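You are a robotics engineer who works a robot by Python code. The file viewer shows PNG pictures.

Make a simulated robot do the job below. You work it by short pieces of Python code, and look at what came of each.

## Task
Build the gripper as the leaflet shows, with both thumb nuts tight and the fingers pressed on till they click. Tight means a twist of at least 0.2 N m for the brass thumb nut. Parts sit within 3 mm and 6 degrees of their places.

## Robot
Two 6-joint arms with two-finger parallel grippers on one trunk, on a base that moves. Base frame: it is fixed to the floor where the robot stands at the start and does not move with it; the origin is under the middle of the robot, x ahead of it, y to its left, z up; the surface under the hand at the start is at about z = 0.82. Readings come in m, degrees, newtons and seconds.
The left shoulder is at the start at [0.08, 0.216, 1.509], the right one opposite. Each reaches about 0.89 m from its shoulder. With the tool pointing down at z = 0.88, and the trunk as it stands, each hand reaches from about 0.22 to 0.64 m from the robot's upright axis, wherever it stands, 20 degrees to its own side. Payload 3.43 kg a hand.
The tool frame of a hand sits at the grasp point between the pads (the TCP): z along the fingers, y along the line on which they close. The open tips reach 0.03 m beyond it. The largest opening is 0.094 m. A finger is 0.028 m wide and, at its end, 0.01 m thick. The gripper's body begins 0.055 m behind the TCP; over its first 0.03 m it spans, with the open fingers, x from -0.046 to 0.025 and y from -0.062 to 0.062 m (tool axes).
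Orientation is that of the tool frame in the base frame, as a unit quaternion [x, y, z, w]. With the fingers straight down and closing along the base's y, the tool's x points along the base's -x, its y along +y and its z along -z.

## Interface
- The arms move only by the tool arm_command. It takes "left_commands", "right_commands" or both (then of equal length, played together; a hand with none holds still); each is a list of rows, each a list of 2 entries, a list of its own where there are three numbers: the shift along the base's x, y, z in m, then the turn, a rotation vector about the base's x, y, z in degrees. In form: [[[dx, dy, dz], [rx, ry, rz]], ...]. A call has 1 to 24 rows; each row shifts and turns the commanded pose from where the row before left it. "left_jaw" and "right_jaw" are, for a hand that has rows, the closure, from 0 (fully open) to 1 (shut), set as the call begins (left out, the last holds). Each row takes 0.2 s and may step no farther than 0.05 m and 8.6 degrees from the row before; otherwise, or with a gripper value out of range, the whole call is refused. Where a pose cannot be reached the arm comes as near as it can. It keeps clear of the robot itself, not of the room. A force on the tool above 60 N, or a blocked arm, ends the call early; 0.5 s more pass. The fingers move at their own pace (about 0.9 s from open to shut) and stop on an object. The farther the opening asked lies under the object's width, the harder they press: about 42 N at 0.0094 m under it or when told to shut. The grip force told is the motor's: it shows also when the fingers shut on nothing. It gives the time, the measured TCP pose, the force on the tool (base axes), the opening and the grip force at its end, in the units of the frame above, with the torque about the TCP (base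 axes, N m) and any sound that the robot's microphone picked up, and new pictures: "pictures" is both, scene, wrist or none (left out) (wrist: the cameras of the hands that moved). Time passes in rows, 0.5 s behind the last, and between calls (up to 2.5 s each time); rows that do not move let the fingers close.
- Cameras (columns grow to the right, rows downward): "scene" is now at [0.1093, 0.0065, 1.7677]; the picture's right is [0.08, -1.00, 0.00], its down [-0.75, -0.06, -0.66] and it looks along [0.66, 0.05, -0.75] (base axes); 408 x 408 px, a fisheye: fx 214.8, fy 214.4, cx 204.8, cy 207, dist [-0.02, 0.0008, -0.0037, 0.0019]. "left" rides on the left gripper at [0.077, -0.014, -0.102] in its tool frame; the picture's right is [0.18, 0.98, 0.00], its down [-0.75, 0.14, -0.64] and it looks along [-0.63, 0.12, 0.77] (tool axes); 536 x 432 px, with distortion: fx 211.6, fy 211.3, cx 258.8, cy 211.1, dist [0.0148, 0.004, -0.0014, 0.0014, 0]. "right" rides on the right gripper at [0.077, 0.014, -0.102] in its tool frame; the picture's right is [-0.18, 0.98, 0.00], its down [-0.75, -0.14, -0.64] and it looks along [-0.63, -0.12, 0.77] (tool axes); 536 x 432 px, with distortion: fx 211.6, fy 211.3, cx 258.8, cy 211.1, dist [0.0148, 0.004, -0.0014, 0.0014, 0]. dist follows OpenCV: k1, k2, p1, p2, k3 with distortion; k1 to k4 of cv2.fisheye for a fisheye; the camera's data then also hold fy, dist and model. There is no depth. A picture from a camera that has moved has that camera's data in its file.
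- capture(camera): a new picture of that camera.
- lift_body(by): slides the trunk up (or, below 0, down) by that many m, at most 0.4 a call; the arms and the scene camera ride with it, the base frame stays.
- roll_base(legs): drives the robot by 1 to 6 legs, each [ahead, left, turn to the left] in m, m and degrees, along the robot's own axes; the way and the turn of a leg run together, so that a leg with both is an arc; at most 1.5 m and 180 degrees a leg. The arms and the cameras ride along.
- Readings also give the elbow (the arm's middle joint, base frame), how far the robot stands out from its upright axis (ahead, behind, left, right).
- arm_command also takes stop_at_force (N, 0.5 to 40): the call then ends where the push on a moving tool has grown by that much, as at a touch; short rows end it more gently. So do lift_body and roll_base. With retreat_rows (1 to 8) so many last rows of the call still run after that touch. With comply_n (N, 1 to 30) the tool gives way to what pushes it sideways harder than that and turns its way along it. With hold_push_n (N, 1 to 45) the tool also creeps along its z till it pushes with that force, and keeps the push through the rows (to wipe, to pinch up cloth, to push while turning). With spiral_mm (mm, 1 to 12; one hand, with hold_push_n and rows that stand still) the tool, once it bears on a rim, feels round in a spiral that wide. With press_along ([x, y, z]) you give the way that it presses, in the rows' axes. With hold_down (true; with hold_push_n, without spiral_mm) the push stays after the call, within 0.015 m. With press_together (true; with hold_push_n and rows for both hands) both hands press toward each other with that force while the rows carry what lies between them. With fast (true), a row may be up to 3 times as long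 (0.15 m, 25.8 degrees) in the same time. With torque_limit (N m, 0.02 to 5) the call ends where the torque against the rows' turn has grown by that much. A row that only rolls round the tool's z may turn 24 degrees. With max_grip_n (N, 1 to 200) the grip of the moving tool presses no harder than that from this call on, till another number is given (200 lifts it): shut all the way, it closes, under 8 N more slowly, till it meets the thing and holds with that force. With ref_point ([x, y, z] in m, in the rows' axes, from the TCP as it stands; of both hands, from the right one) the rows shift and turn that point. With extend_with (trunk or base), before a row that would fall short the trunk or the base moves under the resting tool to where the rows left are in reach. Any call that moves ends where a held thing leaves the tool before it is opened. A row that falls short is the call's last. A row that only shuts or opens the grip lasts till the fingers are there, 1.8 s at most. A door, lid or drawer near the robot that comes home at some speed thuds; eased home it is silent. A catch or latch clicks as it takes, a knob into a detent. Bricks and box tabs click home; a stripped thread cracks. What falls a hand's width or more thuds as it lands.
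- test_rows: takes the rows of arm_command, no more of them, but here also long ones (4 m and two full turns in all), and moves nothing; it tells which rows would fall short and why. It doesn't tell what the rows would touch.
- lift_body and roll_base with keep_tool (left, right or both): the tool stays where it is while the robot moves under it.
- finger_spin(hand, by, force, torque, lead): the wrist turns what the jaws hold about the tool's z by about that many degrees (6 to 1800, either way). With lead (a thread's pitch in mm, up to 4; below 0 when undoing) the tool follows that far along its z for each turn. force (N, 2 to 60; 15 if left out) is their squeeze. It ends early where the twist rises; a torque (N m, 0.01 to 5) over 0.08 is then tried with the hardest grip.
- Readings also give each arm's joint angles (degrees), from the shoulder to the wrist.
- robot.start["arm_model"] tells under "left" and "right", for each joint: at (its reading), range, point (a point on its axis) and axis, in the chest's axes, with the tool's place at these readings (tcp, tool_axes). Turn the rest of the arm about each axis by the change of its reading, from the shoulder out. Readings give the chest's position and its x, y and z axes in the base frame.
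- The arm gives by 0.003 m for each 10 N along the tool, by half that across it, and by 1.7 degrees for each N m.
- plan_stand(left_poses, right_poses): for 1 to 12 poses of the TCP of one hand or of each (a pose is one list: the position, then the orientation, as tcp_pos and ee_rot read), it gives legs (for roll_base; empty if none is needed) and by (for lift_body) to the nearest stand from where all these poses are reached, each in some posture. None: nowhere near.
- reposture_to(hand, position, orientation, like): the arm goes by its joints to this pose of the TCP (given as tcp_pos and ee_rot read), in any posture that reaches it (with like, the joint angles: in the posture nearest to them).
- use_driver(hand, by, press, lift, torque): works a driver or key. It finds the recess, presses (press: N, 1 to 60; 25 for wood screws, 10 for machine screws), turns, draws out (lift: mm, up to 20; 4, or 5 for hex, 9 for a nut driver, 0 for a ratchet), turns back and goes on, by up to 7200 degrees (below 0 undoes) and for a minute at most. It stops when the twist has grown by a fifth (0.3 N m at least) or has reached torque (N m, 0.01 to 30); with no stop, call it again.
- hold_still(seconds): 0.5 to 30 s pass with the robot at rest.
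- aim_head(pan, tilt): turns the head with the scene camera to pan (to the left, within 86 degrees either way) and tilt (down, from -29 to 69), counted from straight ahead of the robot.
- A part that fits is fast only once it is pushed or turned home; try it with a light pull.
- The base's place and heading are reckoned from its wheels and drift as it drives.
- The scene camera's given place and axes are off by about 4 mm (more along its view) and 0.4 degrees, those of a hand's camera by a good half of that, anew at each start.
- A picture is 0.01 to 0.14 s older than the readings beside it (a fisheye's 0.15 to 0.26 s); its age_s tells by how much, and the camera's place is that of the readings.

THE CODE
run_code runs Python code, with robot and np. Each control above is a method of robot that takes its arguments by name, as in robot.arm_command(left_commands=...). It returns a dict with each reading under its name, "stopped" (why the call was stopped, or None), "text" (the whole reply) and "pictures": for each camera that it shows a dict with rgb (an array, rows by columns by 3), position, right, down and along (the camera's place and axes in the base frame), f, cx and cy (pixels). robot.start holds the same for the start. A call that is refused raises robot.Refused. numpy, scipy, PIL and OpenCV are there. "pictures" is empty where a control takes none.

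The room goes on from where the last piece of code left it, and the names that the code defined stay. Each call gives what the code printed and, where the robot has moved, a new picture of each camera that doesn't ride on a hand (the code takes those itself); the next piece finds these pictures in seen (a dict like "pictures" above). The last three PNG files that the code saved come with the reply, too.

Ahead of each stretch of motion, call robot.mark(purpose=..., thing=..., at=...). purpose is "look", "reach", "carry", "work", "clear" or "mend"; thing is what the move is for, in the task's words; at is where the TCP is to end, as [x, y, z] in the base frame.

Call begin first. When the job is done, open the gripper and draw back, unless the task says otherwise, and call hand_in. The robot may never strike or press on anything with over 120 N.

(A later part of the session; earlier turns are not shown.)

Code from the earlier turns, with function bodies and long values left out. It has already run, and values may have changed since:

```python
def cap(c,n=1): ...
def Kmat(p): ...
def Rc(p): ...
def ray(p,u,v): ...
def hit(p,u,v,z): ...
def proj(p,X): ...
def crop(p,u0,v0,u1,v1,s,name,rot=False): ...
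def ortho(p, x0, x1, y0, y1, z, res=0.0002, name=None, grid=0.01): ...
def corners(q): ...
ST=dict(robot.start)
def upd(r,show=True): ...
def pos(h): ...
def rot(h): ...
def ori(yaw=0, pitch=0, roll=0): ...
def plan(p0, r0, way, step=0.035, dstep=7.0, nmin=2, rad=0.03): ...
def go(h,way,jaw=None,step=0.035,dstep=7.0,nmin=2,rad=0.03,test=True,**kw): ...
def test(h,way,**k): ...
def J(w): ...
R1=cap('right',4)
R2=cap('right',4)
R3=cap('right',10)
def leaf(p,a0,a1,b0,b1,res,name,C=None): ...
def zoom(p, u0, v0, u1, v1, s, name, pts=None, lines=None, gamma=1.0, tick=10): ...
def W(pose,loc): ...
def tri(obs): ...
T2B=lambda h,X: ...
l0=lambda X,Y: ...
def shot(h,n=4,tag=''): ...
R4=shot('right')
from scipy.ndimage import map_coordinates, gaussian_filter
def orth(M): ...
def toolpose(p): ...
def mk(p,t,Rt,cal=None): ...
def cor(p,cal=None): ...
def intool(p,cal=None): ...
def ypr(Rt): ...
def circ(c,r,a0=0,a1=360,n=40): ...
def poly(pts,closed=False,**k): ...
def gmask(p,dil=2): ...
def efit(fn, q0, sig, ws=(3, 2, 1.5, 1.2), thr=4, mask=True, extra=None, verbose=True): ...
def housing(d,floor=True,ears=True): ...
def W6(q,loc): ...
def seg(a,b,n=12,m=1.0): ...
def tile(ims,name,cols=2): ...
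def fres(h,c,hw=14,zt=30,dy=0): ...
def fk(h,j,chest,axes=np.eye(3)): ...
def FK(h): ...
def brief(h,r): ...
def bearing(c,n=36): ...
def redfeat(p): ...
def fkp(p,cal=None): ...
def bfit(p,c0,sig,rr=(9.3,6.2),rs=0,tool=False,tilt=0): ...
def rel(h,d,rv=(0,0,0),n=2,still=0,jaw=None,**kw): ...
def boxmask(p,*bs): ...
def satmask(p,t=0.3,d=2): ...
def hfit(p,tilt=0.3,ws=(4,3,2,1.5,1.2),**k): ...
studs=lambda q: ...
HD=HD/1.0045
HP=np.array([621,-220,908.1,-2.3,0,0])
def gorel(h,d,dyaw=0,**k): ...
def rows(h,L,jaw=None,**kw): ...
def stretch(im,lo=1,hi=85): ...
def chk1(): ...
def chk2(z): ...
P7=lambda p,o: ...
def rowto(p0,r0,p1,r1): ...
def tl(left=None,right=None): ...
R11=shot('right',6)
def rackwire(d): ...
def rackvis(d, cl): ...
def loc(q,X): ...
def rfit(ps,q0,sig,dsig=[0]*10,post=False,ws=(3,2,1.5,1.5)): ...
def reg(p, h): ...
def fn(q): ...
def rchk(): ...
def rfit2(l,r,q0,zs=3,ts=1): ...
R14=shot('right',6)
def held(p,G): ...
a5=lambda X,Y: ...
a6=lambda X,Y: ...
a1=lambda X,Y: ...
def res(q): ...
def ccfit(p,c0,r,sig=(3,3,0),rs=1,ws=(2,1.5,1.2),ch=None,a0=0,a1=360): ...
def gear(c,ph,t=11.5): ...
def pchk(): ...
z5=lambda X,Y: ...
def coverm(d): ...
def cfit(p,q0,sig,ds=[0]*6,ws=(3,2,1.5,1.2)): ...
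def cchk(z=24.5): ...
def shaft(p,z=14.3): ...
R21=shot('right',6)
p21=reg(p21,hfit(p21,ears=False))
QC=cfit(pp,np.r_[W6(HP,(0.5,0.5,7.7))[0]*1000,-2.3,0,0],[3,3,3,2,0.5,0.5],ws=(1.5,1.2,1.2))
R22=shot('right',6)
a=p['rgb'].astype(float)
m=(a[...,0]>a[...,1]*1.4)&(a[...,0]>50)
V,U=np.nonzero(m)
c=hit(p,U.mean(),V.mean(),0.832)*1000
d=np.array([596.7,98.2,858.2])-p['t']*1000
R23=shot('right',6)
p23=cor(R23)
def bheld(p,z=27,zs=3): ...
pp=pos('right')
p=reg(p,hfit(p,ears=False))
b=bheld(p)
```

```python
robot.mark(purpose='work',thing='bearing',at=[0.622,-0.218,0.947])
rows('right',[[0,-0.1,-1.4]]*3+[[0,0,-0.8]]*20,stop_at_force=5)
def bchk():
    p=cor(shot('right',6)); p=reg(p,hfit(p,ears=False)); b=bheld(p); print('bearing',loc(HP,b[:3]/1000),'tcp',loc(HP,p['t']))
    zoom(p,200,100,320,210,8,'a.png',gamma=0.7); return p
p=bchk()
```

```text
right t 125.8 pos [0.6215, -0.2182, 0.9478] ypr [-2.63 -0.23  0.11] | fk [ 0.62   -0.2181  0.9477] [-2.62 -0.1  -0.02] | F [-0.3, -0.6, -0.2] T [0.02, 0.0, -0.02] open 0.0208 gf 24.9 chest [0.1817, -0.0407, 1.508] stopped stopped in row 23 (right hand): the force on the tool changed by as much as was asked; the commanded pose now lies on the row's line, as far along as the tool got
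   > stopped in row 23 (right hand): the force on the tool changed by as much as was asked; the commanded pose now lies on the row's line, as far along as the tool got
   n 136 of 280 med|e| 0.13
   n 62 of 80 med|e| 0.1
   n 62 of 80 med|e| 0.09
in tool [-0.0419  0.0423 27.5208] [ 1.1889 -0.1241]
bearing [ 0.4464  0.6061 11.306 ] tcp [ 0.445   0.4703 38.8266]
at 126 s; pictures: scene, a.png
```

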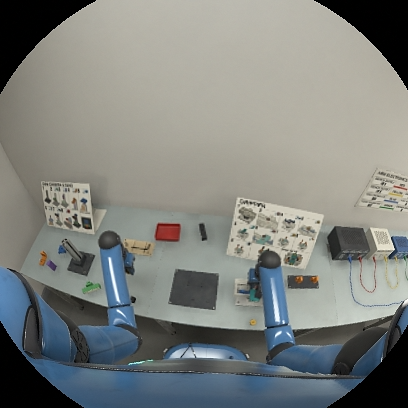

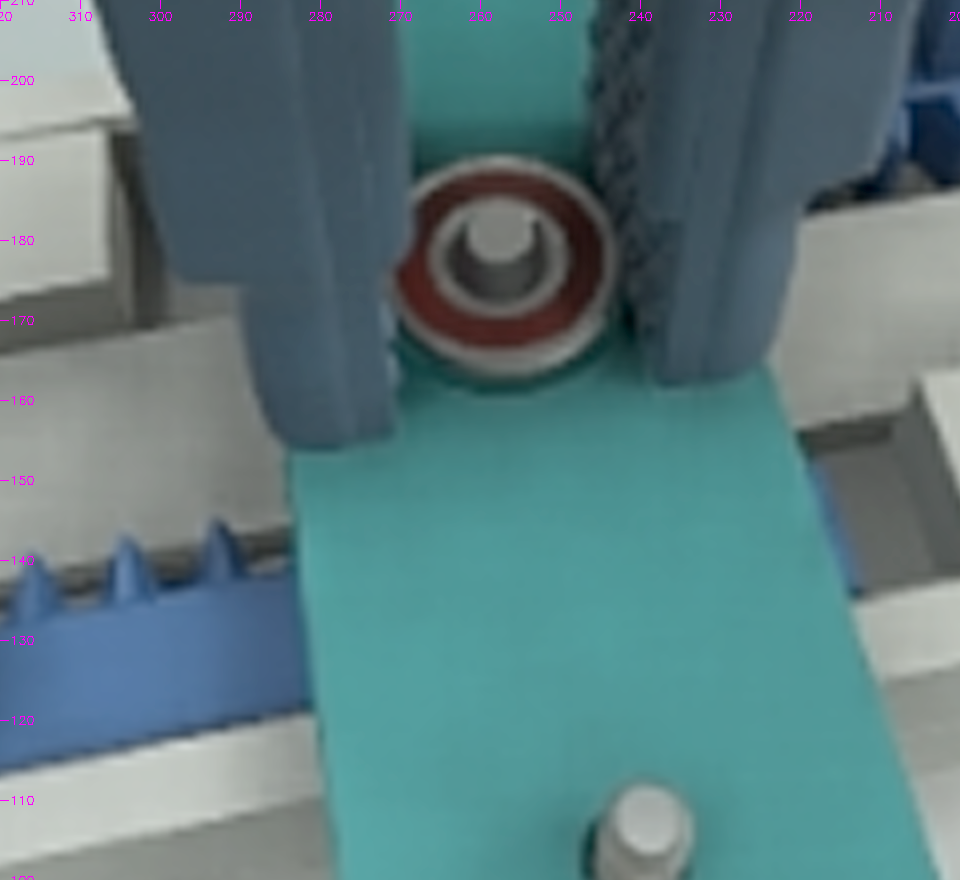

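```python
robot.mark(purpose='clear',thing='bearing',at=[0.622,-0.218,0.98])
rows('right',[[0,0,0.3]],jaw=J(0.042))
gorel('right',[0,0,32],step=0.02)
R24=shot('right',6); p24=cor(R24); p24=reg(p24,hfit(p24,ears=False))
b=bfit(p24,W6(HP,(0.4,0.5,11.2))[0]*1000,(3,3,3),rr=(9.2,6.09),tilt=5); print('bearing',loc(HP,b[:3]/1000),b[5:])
robot.mark(purpose='reach',thing='brass thumb nut',at=[0.481,-0.228,0.855])
go('right',[([0.481,-0.228,0.98],ori(0)),([0.481,-0.228,0.885],ori(0))],rad=0.035)
R25=shot('right',6); p=cor(R25)
def nutfit(p,z,c=None):
    a=p['rgb'].astype(float); m=(a[...,0]>a[...,2]*1.7)&(a[...,0]>40); m[:120]=0; m[205:]=0; m[:,:230]=0; m[:,290:]=0; V,U=np.nonzero(m)
    g=gaussian_filter(a[...,0],2.0); u,v=int(U.mean()),int(V.mean()); w=g[v-6:v+8,u-6:u+7]; j,i=np.unravel_index(w.argmin(),w.shape)
    c=ccfit(p,hit(p,u-6+i,v-6+j,z)*1000,3.0,ch=0); return c
c=nutfit(p,0.8315); o=ccfit(p,c[:3],13,ch=2,a0=-80,a1=80,sig=(0,0,0)); print(c,o,p['t'])
tile([zoom(p24,200,80,320,220,6,None,gamma=0.8),zoom(p,200,80,320,220,6,None,gamma=0.8,lines=[circ(c[:3],13)/1000,circ(c[:3],c[3])/1000])],'a.png')
```

```text
right t 126.7 pos [0.6216, -0.2182, 0.9478] ypr [-2.64 -0.23 -0.01] | fk [ 0.62   -0.2181  0.9477] [-2.62 -0.1  -0.02] | F [0.3, 0.0, 1.5] T [-0.05, -0.01, -0.03] open 0.0418 gf 0.4 chest [0.1817, -0.0406, 1.508] stopped None
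right t 127.6 pos [0.6219, -0.2181, 0.9801] ypr [-2.63 -0.23  0.11] | fk [ 0.6193 -0.2188  0.9796] [-2.62 -0.1  -0.02] | F [0.9, 0.3, -0.1] T [0.0, 0.0, -0.01] open 0.0418 gf 0.0 chest [0.1818, -0.0406, 1.508] stopped None
   n 118 of 280 med|e| 0.14
   n 80 of 80 med|e| 0.1
bearing [ 0.3319  0.5231 10.9761] [0.6792 0.1032]
right t 129.7 pos [0.4803, -0.2296, 0.8846] ypr [ 0.23  0.23 -0.  ] | fk [ 0.4792 -0.2292  0.8846] [0.18 0.31 0.03] | F [0.6, 0.1, 0.6] T [-0.01, -0.03, 0.06] open 0.0418 gf 0.1 chest [0.1815, -0.0406, 1.508] stopped None
[ 483.9141 -227.2215  831.5       3.2407] [ 483.9141 -227.2215  831.5      12.4663] [ 0.481  -0.2296  0.8845]
at 130 s; pictures: scene, a.png
```

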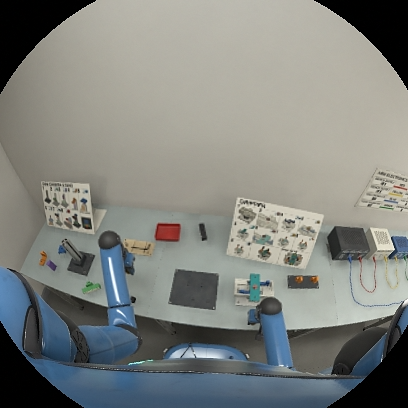

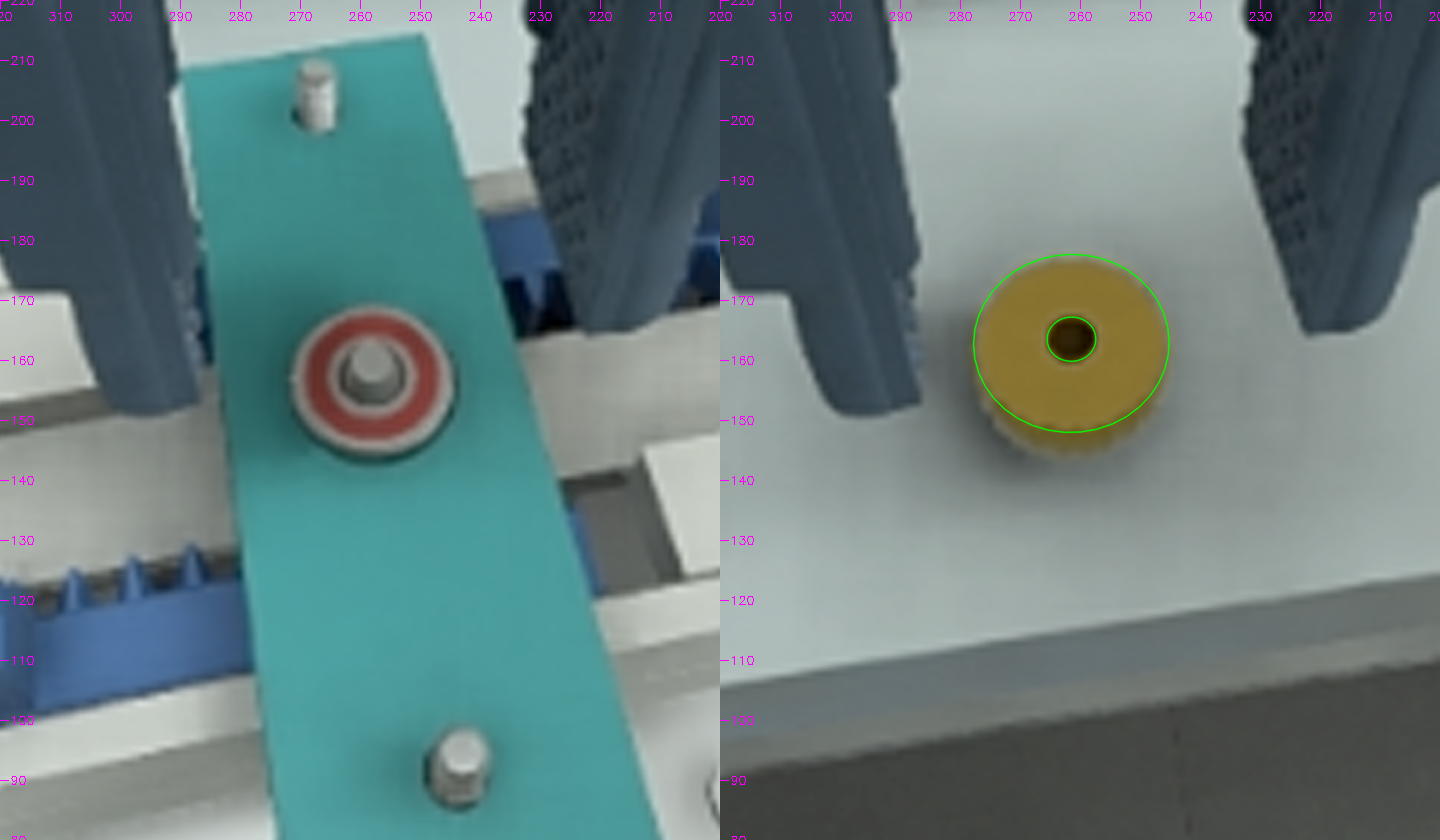

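```python
d=np.r_[c[:2],855.2]-p['t']*1000
go('right',[(pos('right')+d/1000,ori(0))],step=0.010)
R26=shot('right',6); p26=cor(R26); c2=nutfit(p26,0.8315); print(c2,p26['t'],p26['Rt'].T@(c2[:3]-p26['t']*1000),ccfit(p26,c2[:3],13,ch=2,a0=-80,a1=80,sig=(0,0,0)))
zoom(p26,210,140,310,210,10,'a.png',gamma=0.7,lines=[circ(c2[:3],13)/1000,circ(c2[:3]-[0,0,8],13)/1000])
```

```text
right t 130.8 pos [0.4843, -0.2259, 0.8542] ypr [ 0.23  0.23 -0.  ] | fk [ 0.4816 -0.2265  0.855 ] [ 0.2   0.21 -0.07] | F [0.3, -1.0, -0.3] T [-0.02, 0.0, -0.02] open 0.0418 gf 0.0 chest [0.1818, -0.0406, 1.508] stopped None
[ 483.5271 -226.2654  831.5       3.1728] [ 0.4837 -0.226   0.8542] [ 0.2698 -0.2357 22.6501] [ 483.5271 -226.2654  831.5      12.3437]
at 131 s; pictures: scene, a.png
```

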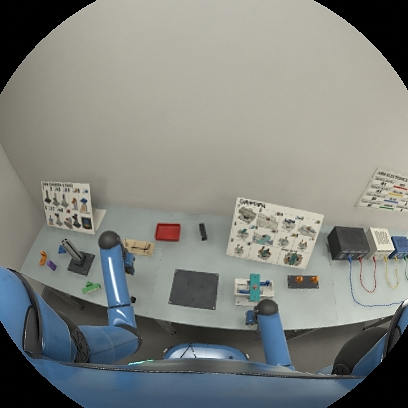

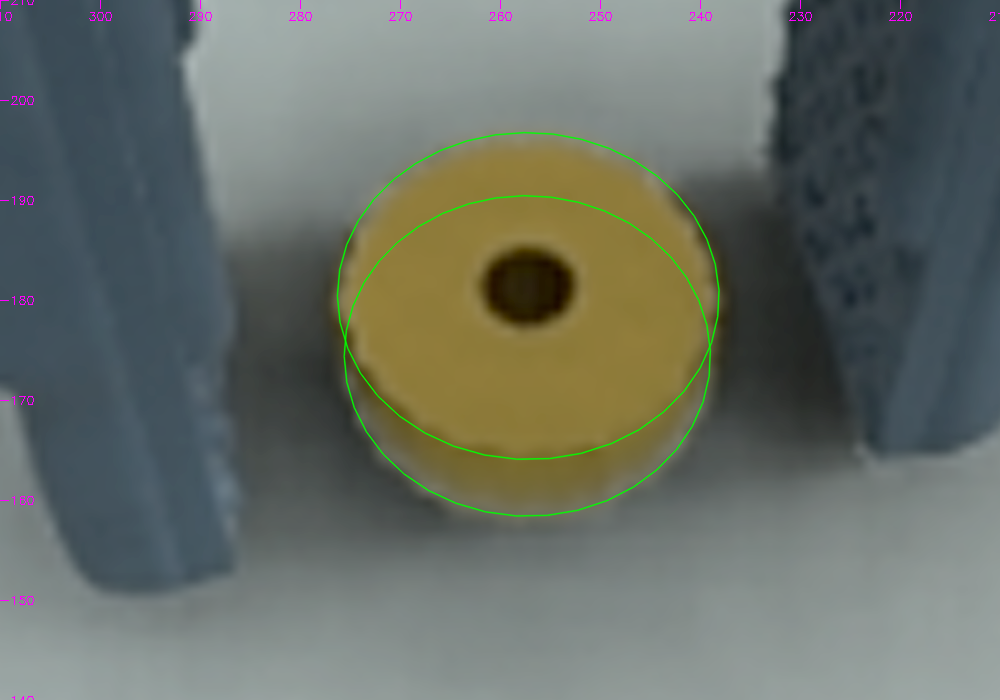

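```python
rows('right',[[0,0,0]],jaw=1.0,max_grip_n=30)
assert 0.022<ST['right_opening']<0.028
tg=W6(HP,(48,0,0))[0]+[0.0005,0.001,0]
robot.mark(purpose='carry',thing='brass thumb nut',at=[tg[0],tg[1],0.96])
pp=pos('right')
go('right',[([pp[0],pp[1],0.985],None),([tg[0],tg[1],0.985],ori(0)),([tg[0],tg[1],0.967],ori(0))],rad=0.04)
def nchk(h,sa,zt):
    p=cor(shot(h,6)); p=reg(p,hfit(p,ears=False)); c=nutfit(p,p['t'][2]-zt/1000)
    print('nut in tool',p['Rt'].T@(c[:3]-p['t']*1000),'nut top rel. stud',loc(HP,c[:3]/1000)-[sa,0,0],'tcp',loc(HP,p['t'])-[sa,0,0],ypr(p['Rt']))
    zoom(p,110,20,410,230,4,'a.png',gamma=0.8,lines=[W6(HP,c_) for c_ in housing(HD,False,False)]+[circ(c[:3],13)/1000]+studs(HP)); return p
p=nchk('right',48,22.7)
```

```text
right t 132.4 pos [0.4848, -0.2258, 0.8545] ypr [-0.23  0.11  0.  ] | fk [ 0.4824 -0.2264  0.8554] [-0.3   0.21 -0.07] | F [0.2, 0.5, -0.6] T [-0.01, -0.02, 0.01] open 0.0251 gf 24.8 chest [0.1818, -0.0406, 1.508] stopped None
   > left_mean force: [-0.1, 0.18, -0.41]
   > right_mean force: [-0.01, -0.01, -0.15]
right t 135.1 pos [0.6668, -0.2215, 0.9664] ypr [ 0.11  0.11 -0.  ] | fk [ 0.6653 -0.2219  0.9671] [0.18 0.02 0.  ] | F [0.6, -1.2, -0.1] T [0.0, -0.03, 0.0] open 0.0251 gf 24.1 chest [0.1812, -0.0408, 1.508] stopped None
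   n 133 of 280 med|e| 0.12
nut in tool [ 0.4674  0.0146 22.6984] nut top rel. stud [-1.8759 -1.444  36.1464] tcp [-1.5039 -1.5394 58.8464] [0.0374 0.2514 0.242 ]
at 135 s; pictures: scene, a.png
```

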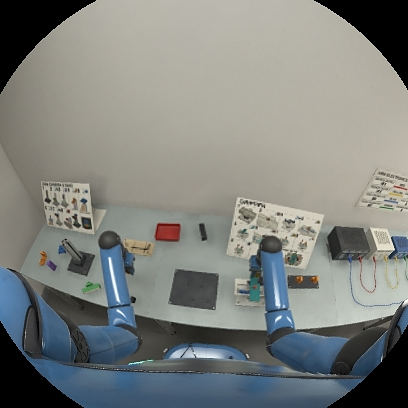

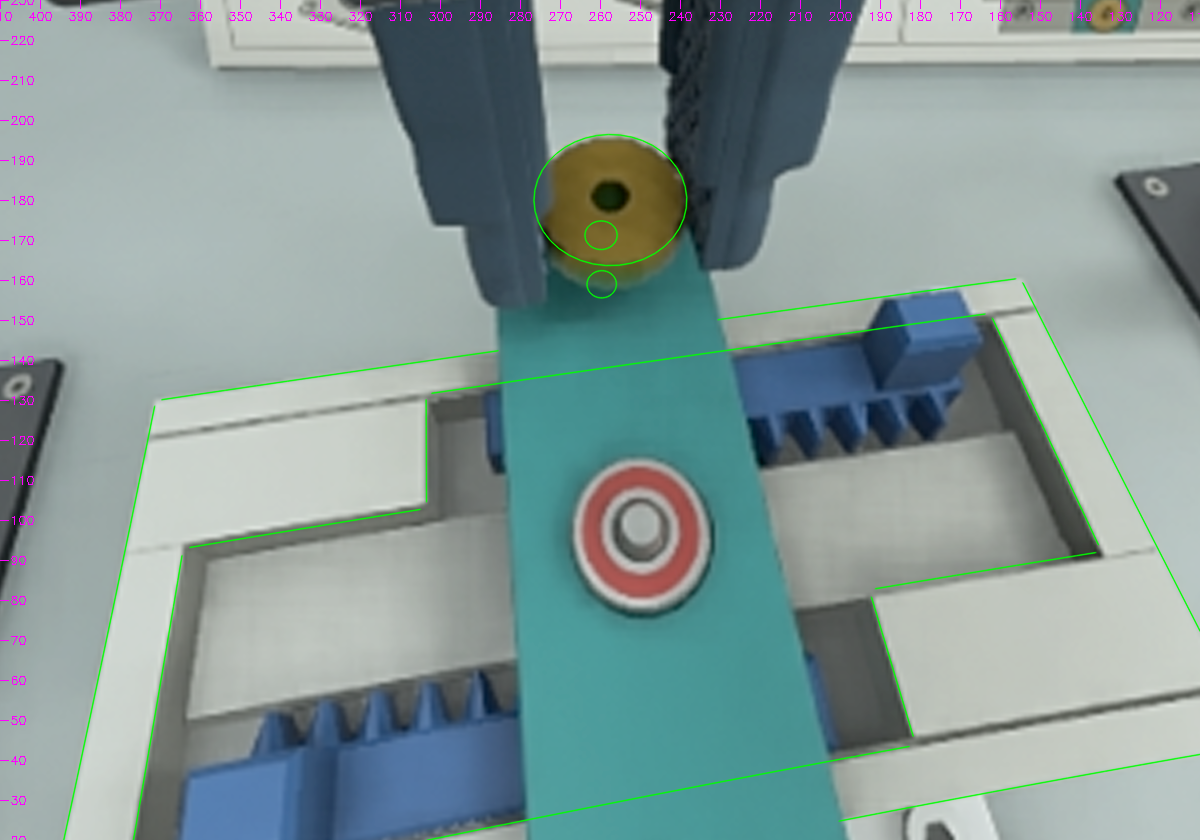

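```python
rows('right',[[0.58,0.42,-1.0]]*3)
p=nchk('right',48,22.7)
```

```text
right t 136.1 pos [0.6702, -0.22, 0.9653] ypr [ 0.11 -0.    0.  ] | fk [ 0.6677 -0.2202  0.9645] [ 0.18 -0.01 -0.01] | F [-0.8, -0.5, -0.6] T [0.01, -0.01, -0.03] open 0.0251 gf 24.6 chest [0.182, -0.0406, 1.508] stopped None
   n 135 of 280 med|e| 0.17
nut in tool [ 0.4798  0.0133 22.6991] nut top rel. stud [ 0.1943  0.5008 33.7835] tcp [ 0.6159  0.394  56.4835] [0.0474 0.1588 0.2794]
at 136 s; pictures: scene, a.png
```

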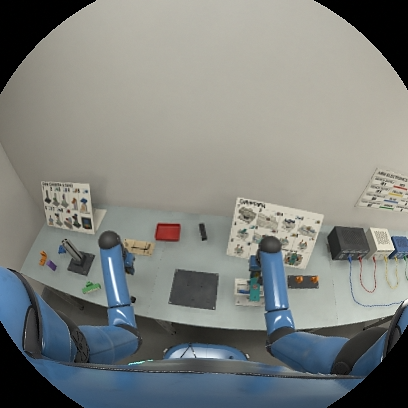

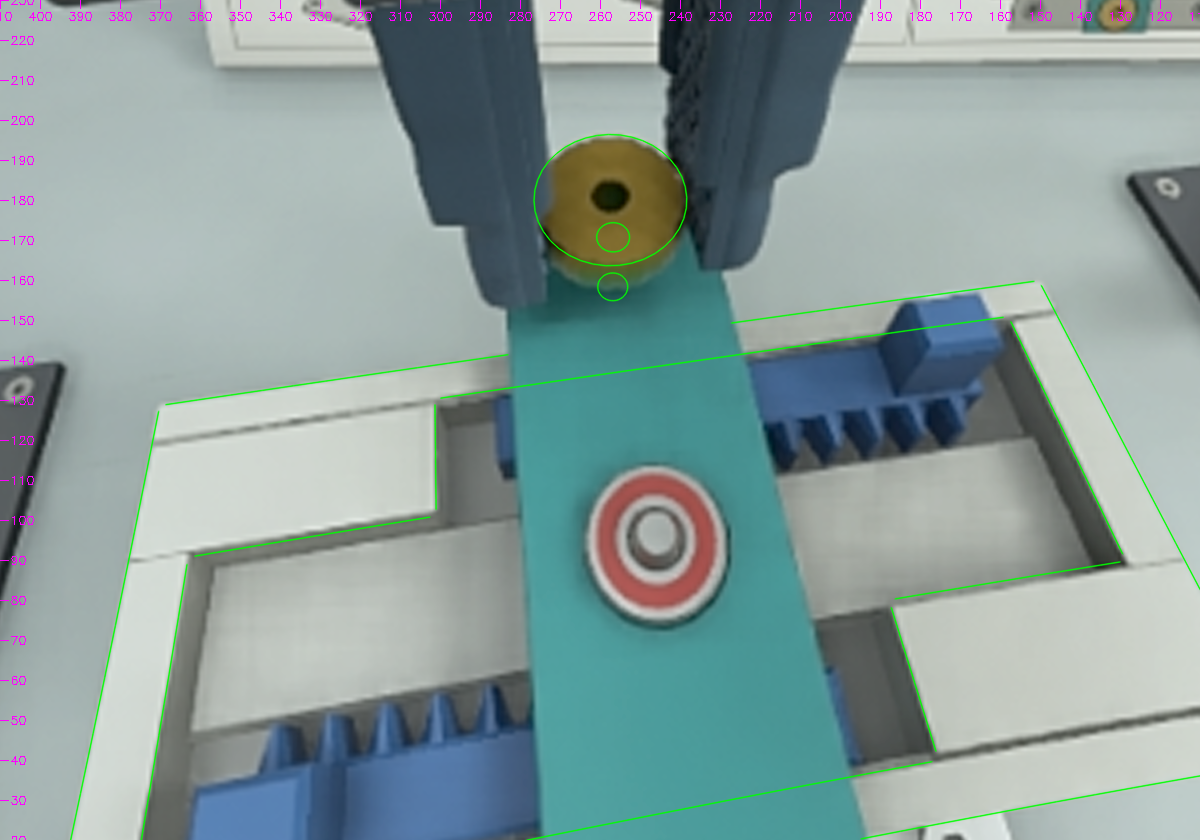

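```python
robot.mark(purpose='work',thing='brass thumb nut',at=[0.670,-0.220,0.951])
rows('right',[[0,-0.1,-0.7]]*2+[[0,0,-0.7]]*20,stop_at_force=4)
p=nchk('right',48,22.7)
```

```text
right t 139.8 pos [0.67, -0.2206, 0.9562] ypr [ 0.11  0.11 -0.11] | fk [ 0.6677 -0.2205  0.9563] [ 0.17  0.01 -0.11] | F [-0.6, -0.4, 1.0] T [-0.04, -0.01, 0.01] open 0.0251 gf 24.6 chest [0.1816, -0.0406, 1.508] stopped stopped in row 16 (right hand): the force on the tool changed by as much as was asked; the commanded pose now lies on the row's line, as far along as the tool got
   > stopped in row 16 (right hand): the force on the tool changed by as much as was asked; the commanded pose now lies on the row's line, as far along as the tool got
   n 140 of 280 med|e| 0.17
nut in tool [ 0.5117  0.0747 22.6979] nut top rel. stud [ 0.2956  0.1123 25.4324] tcp [ 0.6872 -0.025  48.1324] [0.0833 0.3183 0.1988]
at 140 s; pictures: scene, a.png
```

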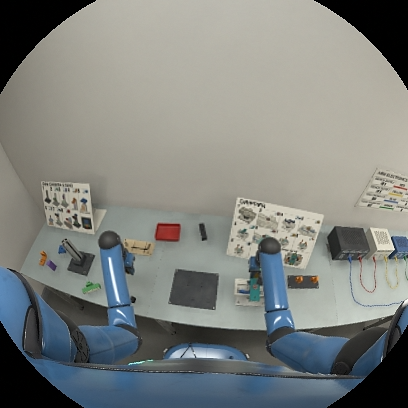

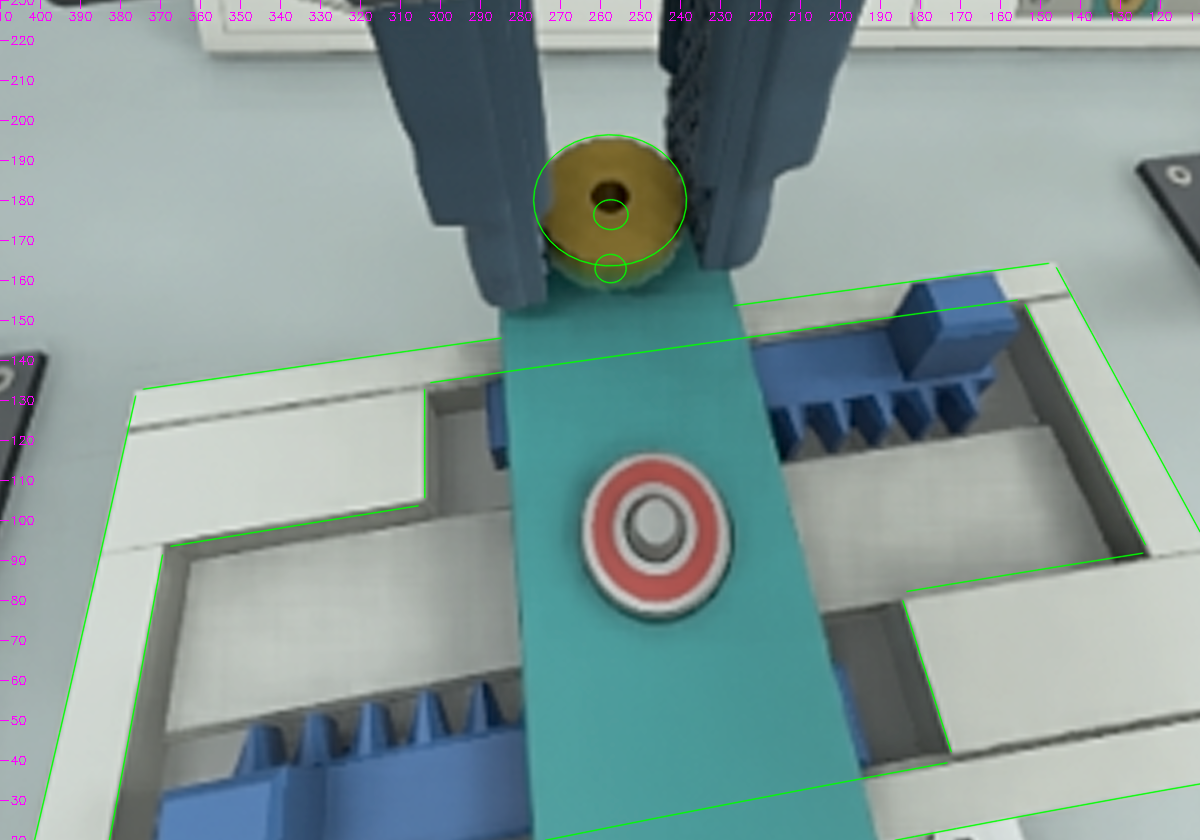

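```python
r=upd(robot.finger_spin(hand='right',by=720,force=15,torque=0.35,lead=1.0),False); brief('right',r)
def nstate(h,sa,z0):
    p=cor(shot(h,6)); p=reg(p,hfit(p,ears=False)); o=loc(HP,p['position'])
    c=nutfit(p,(HP[2]+z0)/1000); c=ccfit(p,c[:3],12.4,ch=2,rs=0.3) if False else c
    x=loc(HP,c[:3]/1000); d=x-o; t=((np.array([sa,0])-o[:2])@d[:2])/(d[:2]@d[:2]); print('nut top on axis',o+t*d-[sa,0,0],'tcp',loc(HP,p['t'])-[sa,0,0],ypr(p['Rt']))
    zoom(p,110,20,410,230,4,'a.png',gamma=0.8,lines=[W6(HP,c_) for c_ in housing(HD,False,False)]+[circ(c[:3],13)/1000]); return p
p=nstate('right',48,23.4)
```

```text
right t 172.4 pos [0.6699, -0.2192, 0.9549] ypr [-0.   -0.23 -0.11] | fk [ 0.6678 -0.2201  0.9547] [-0.01 -0.2  -0.02] | F [0.3, 0.3, -1.3] T [0.0, 0.0, 0.0] open 0.0394 gf 0.1 chest [0.1818, -0.0406, 1.508] stopped None
   > left_mean force: [0.25, -0.15, -0.12]
   > right_mean force: [-0.47, 0.04, -1.2]
   > fingers rolled: 720.0
   > strokes: 6
   n 139 of 280 med|e| 0.15
nut top on axis [ 0.0284  0.1833 23.9086] tcp [ 0.1191  0.1053 46.6871] [-0.1068  0.2201  0.158 ]
at 172 s; pictures: scene, a.png
```

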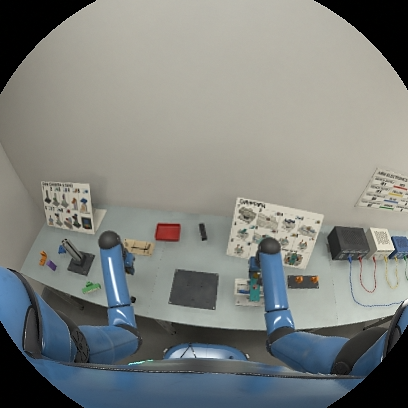

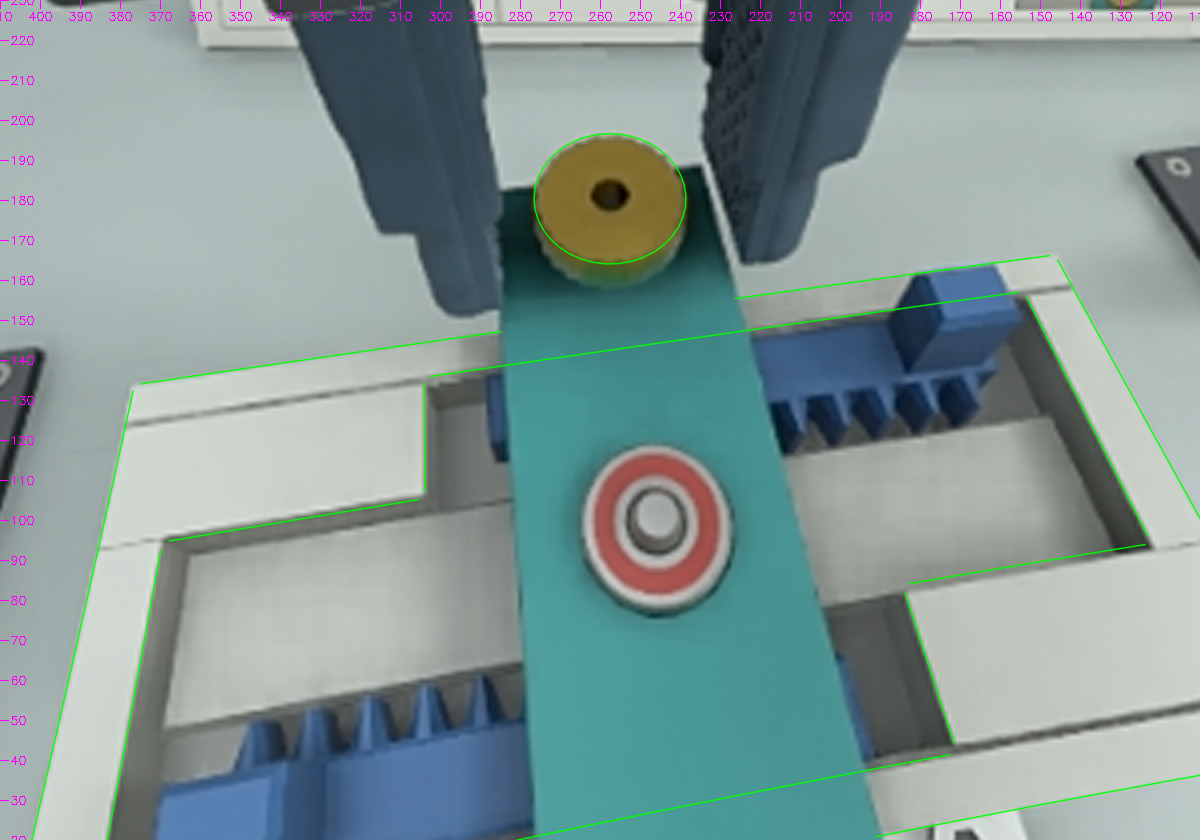

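```python
r=upd(robot.finger_spin(hand='right',by=1800,force=15,torque=0.35,lead=1.0),False); brief('right',r)
p=nstate('right',48,20)
```

```text
right t 224.4 pos [0.6696, -0.2207, 0.9502] ypr [82.94 -0.89  0.03] | fk [ 0.6675 -0.22    0.9507] [82.89 -0.84  0.13] | F [0.2, 0.1, -0.4] T [0.01, 0.01, 0.0] open 0.0393 gf 0.0 chest [0.182, -0.0406, 1.508] stopped the twist at the wrist rose to the torque asked for
   > left_mean force: [-0.13, 0.52, -0.5]
   > right_mean force: [-0.31, 0.56, 0.13]
   > fingers rolled: 750.0
   > strokes: 9
   > stopped: the twist at the wrist rose to the torque asked for
   n 101 of 280 med|e| 0.19
nut top on axis [-0.0308  0.0087 22.1341] tcp [ 0.6442  0.3973 42.4334] [82.8259 -0.7517  0.2005]
at 224 s; pictures: scene, a.png
```

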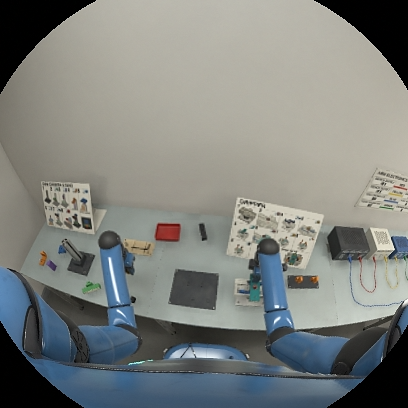

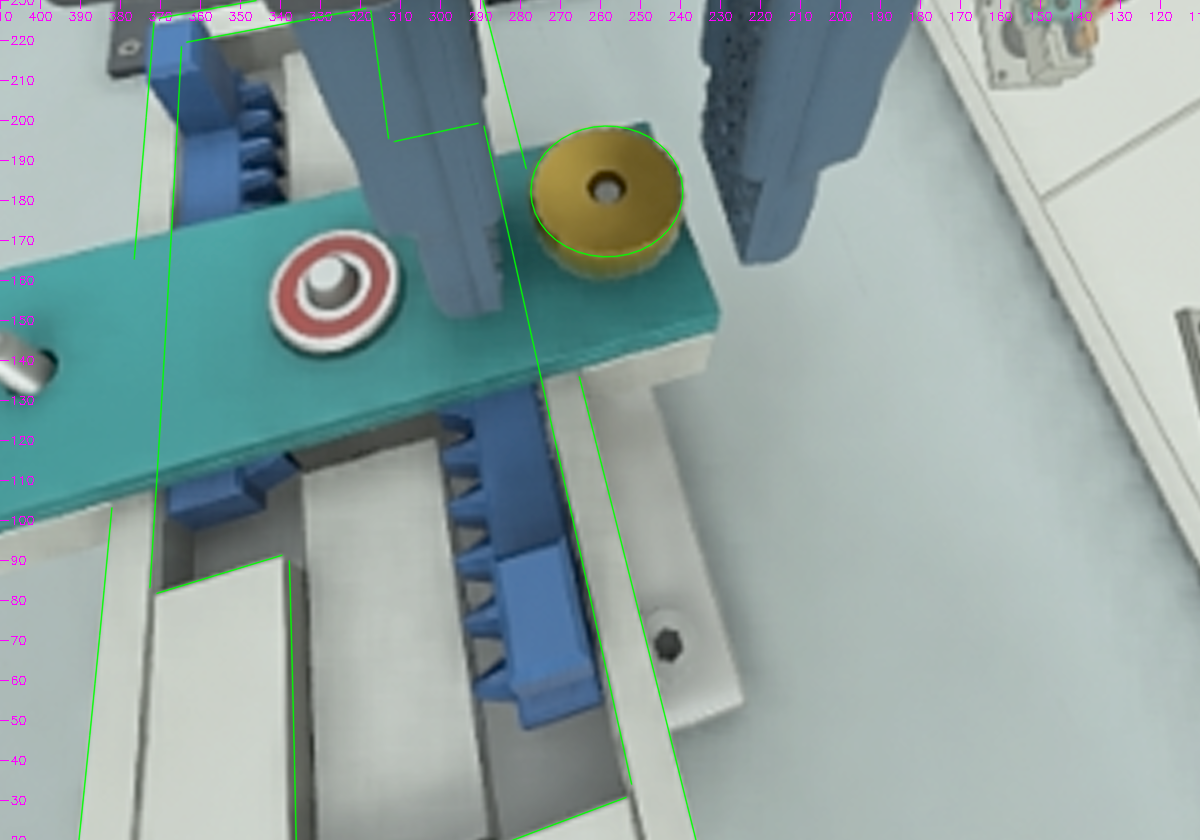

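```python
R27=shot('right',12); p=cor(R27); h=hfit(p,ears=False); print(h); p=reg(p,h)
def onaxis(p,X,sa):
    o=loc(HP,p['position']); x=loc(HP,np.array(X)/1000); d=x-o; t=((np.array([sa,0])-o[:2])@d[:2])/(d[:2]@d[:2]); return o+t*d-[sa,0,0]
c=nutfit(p,(HP[2]+22)/1000); print('hole',c,onaxis(p,c[:3],48))
o=ccfit(p,c[:3],12.4,ch=0,ws=(1.2,1,1)); print('rim',o,onaxis(p,o[:3],48))
o26=ccfit(p26,c2[:3],12.4,ch=0,ws=(1.2,1,1)); print('rim on table',o26)
s_=ccfit(p,hit(p,258.3,182.4,(HP[2]+20)/1000)*1000,1.9,ch=2,ws=(1,1),a0=-30,a1=210); print('stud',s_,onaxis(p,s_[:3],48))
b=bfit(p,W6(HP,(0.4,0.5,11.2))[0]*1000,(3,3,0),rr=(9.2,6.09),rs=1); print('bearing',loc(HP,b[:3]/1000),b)
Lx=shot('left',12); lx=cor(Lx); print(proj(lx,W6(HP,(48,0,15))))
tile([zoom(p,230,150,290,210,11,None,gamma=0.8),zoom(p,230,150,290,210,11,None,gamma=0.8,lines=[W6(HP,circ((48,0,20),2.0)),W6(HP,circ((48,0,20),12.5)),W6(HP,circ((48,0,12),13))])],'a.png')
leaf(R3,0.165,0.215,0.04,0.085,0.00005,'b.png'); leaf(R3,0.23,0.312,0.10,0.19,0.00009,'c.png')
```

```text
n 98 of 280 med|e| 0.19
[ 621.1052 -218.745   909.1609   -2.2494   -0.1576   -0.0515]
hole [ 668.9546 -221.8245  930.1       3.3163] [-0.0365  0.0103 22.154 ]
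rim [ 669.088  -222.2147  930.1      12.7255] [ 0.2024 -0.0577 21.6174]
rim on table [ 483.5231 -226.3599  831.5      12.6158]
stud [ 669.1505 -221.4651  928.1       1.9739] [ 0.0353 -0.01   20.817 ]
   n 79 of 80 med|e| 0.09
bearing [ 0.3581  0.3075 11.2   ] [ 621.3702 -219.7071  919.3       9.1783    6.0339    0.        0.    ]
[[-1055.7836   -15.2219]]
at 224 s; pictures: a.png, b.png, c.png
```

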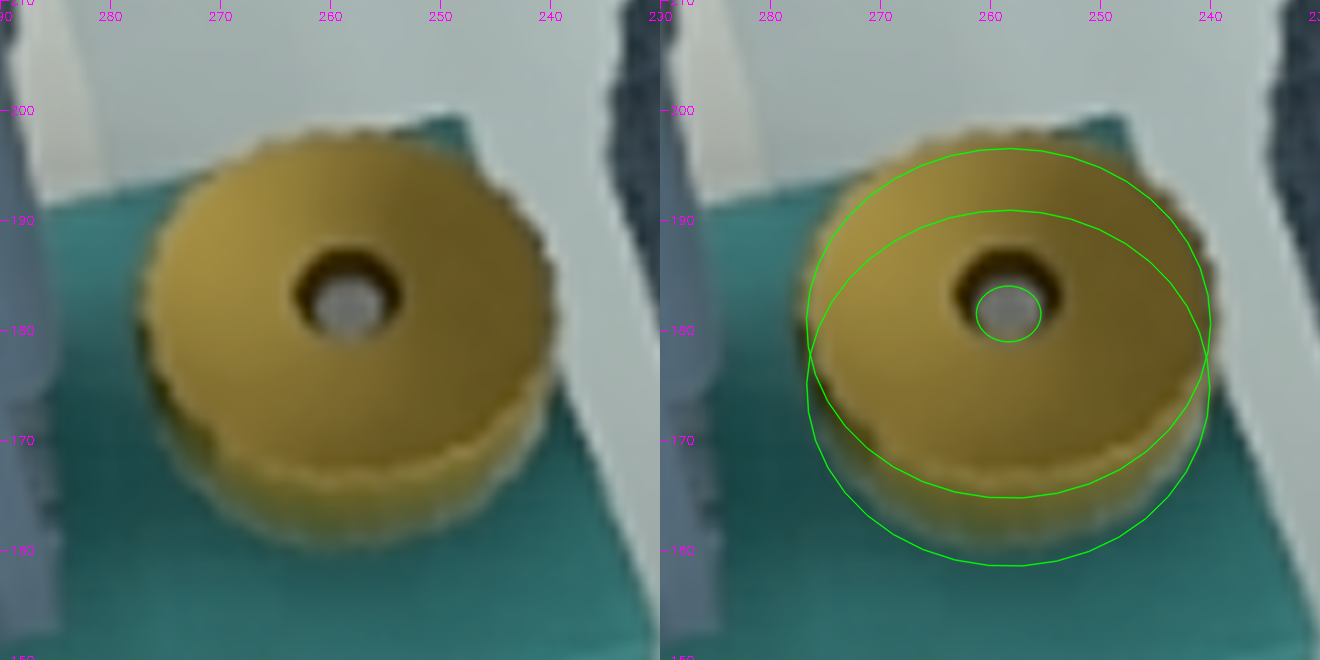

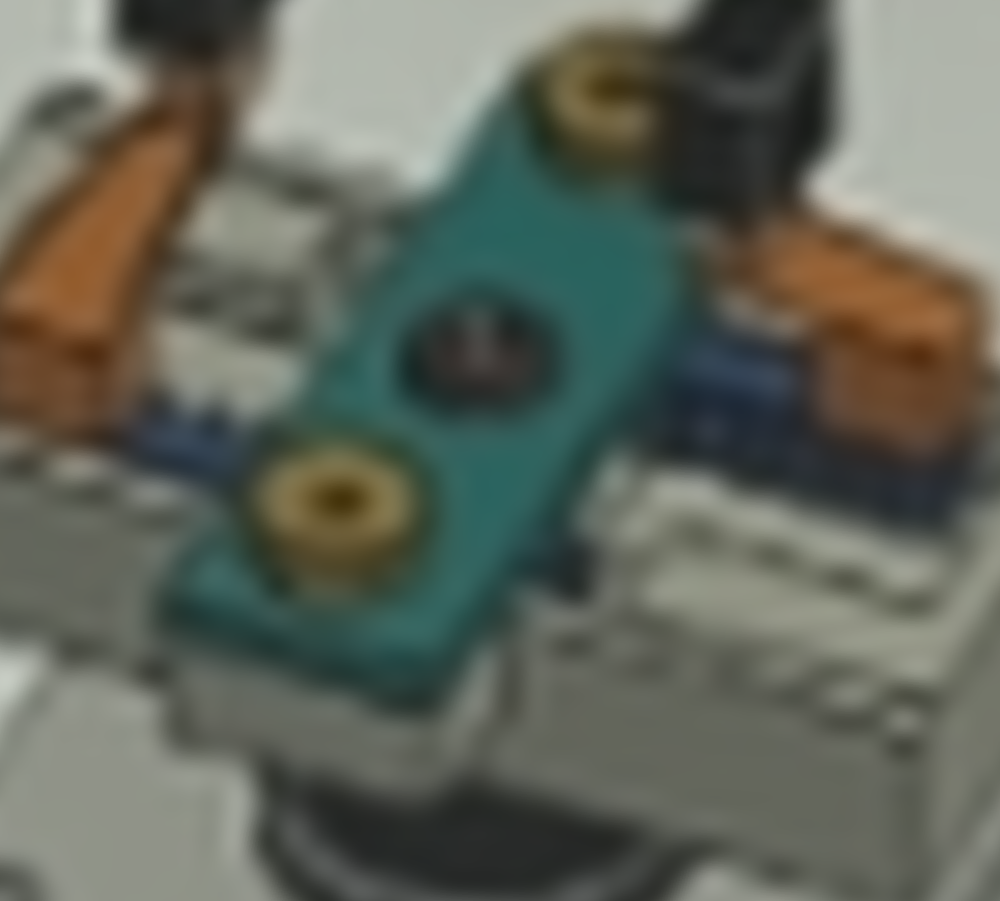

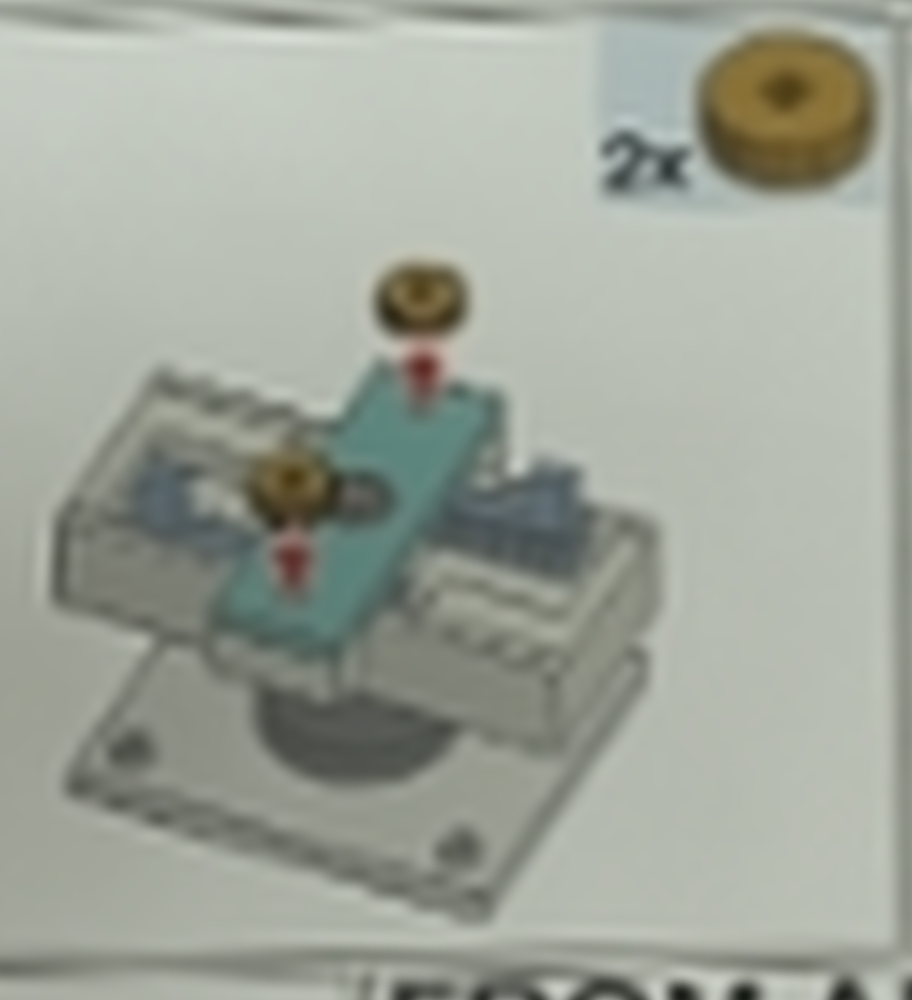

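```python
p11=cor(R11); p4=cor(R4); p2=cor(R2); p2r=reg(p2,hfit(p2)); p4r=reg(p4,hfit(p4)); p11r=reg(p11,hfit(p11))
FA=tri([(p2r,111.4,113.3),(p4r,56,214),(p11r,261.3,200)]); FB=tri([(p2r,51.1,122.8),(p4r,18.3,230)]); print(FA,FB,hit(p2r,51.1,122.8,FA[0][2]))
tile([zoom(R4,0,175,120,245,6,None,gamma=0.8),zoom(R11,235,165,295,215,8,None,gamma=0.8),zoom(R1,50,170,170,240,6,None,gamma=0.8),zoom(R14,200,170,320,260,5,None,gamma=0.8)],'a.png')
leaf(R3,0.33,0.41,0.10,0.19,0.00009,'b.png'); leaf(R3,0.03,0.118,0.015,0.105,0.00009,'c.png')
tl(right=[([0.67,-0.22,0.99],ori(85)),([0.655,-0.44,0.99],ori(88)),([0.655,-0.44,0.89],ori(88)),([0.655,-0.44,1.03],ori(88)),([0.62,-0.262,1.03],ori(88)),([0.62,-0.262,0.97],ori(88)),([0.65,-0.52,0.89],ori(88)),([0.65,-0.52,1.05],ori(88)),([0.62,-0.3,1.06],ori(0)),([0.622,-0.178,1.06],ori(-92)),([0.622,-0.178,0.97],ori(-92))])
```

```text
n 245 of 352 med|e| 0.15
   n 339 of 352 med|e| 0.1
   n 279 of 352 med|e| 0.19
(array([ 0.664 , -0.4444,  0.9072]), [[-0.2, -0.0], [0.4, 1.2], [0.1, -1.2]]) (array([ 0.6616, -0.5336,  0.9033]), [[-0.3, -0.8], [0.2, 0.7]]) [ 0.6607 -0.5302  0.9072]
right hand would fall short: row 9, 10 (row 9: joint 5 at its end (1 is at the shoulder); short by 0.101 m and 40.0 degrees; another posture of the arm reaches the last pose; with extend_with the robot looks for a place from which the rows are in reach)
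--
at 224 s; pictures: scene, a.png, b.png, c.png
```

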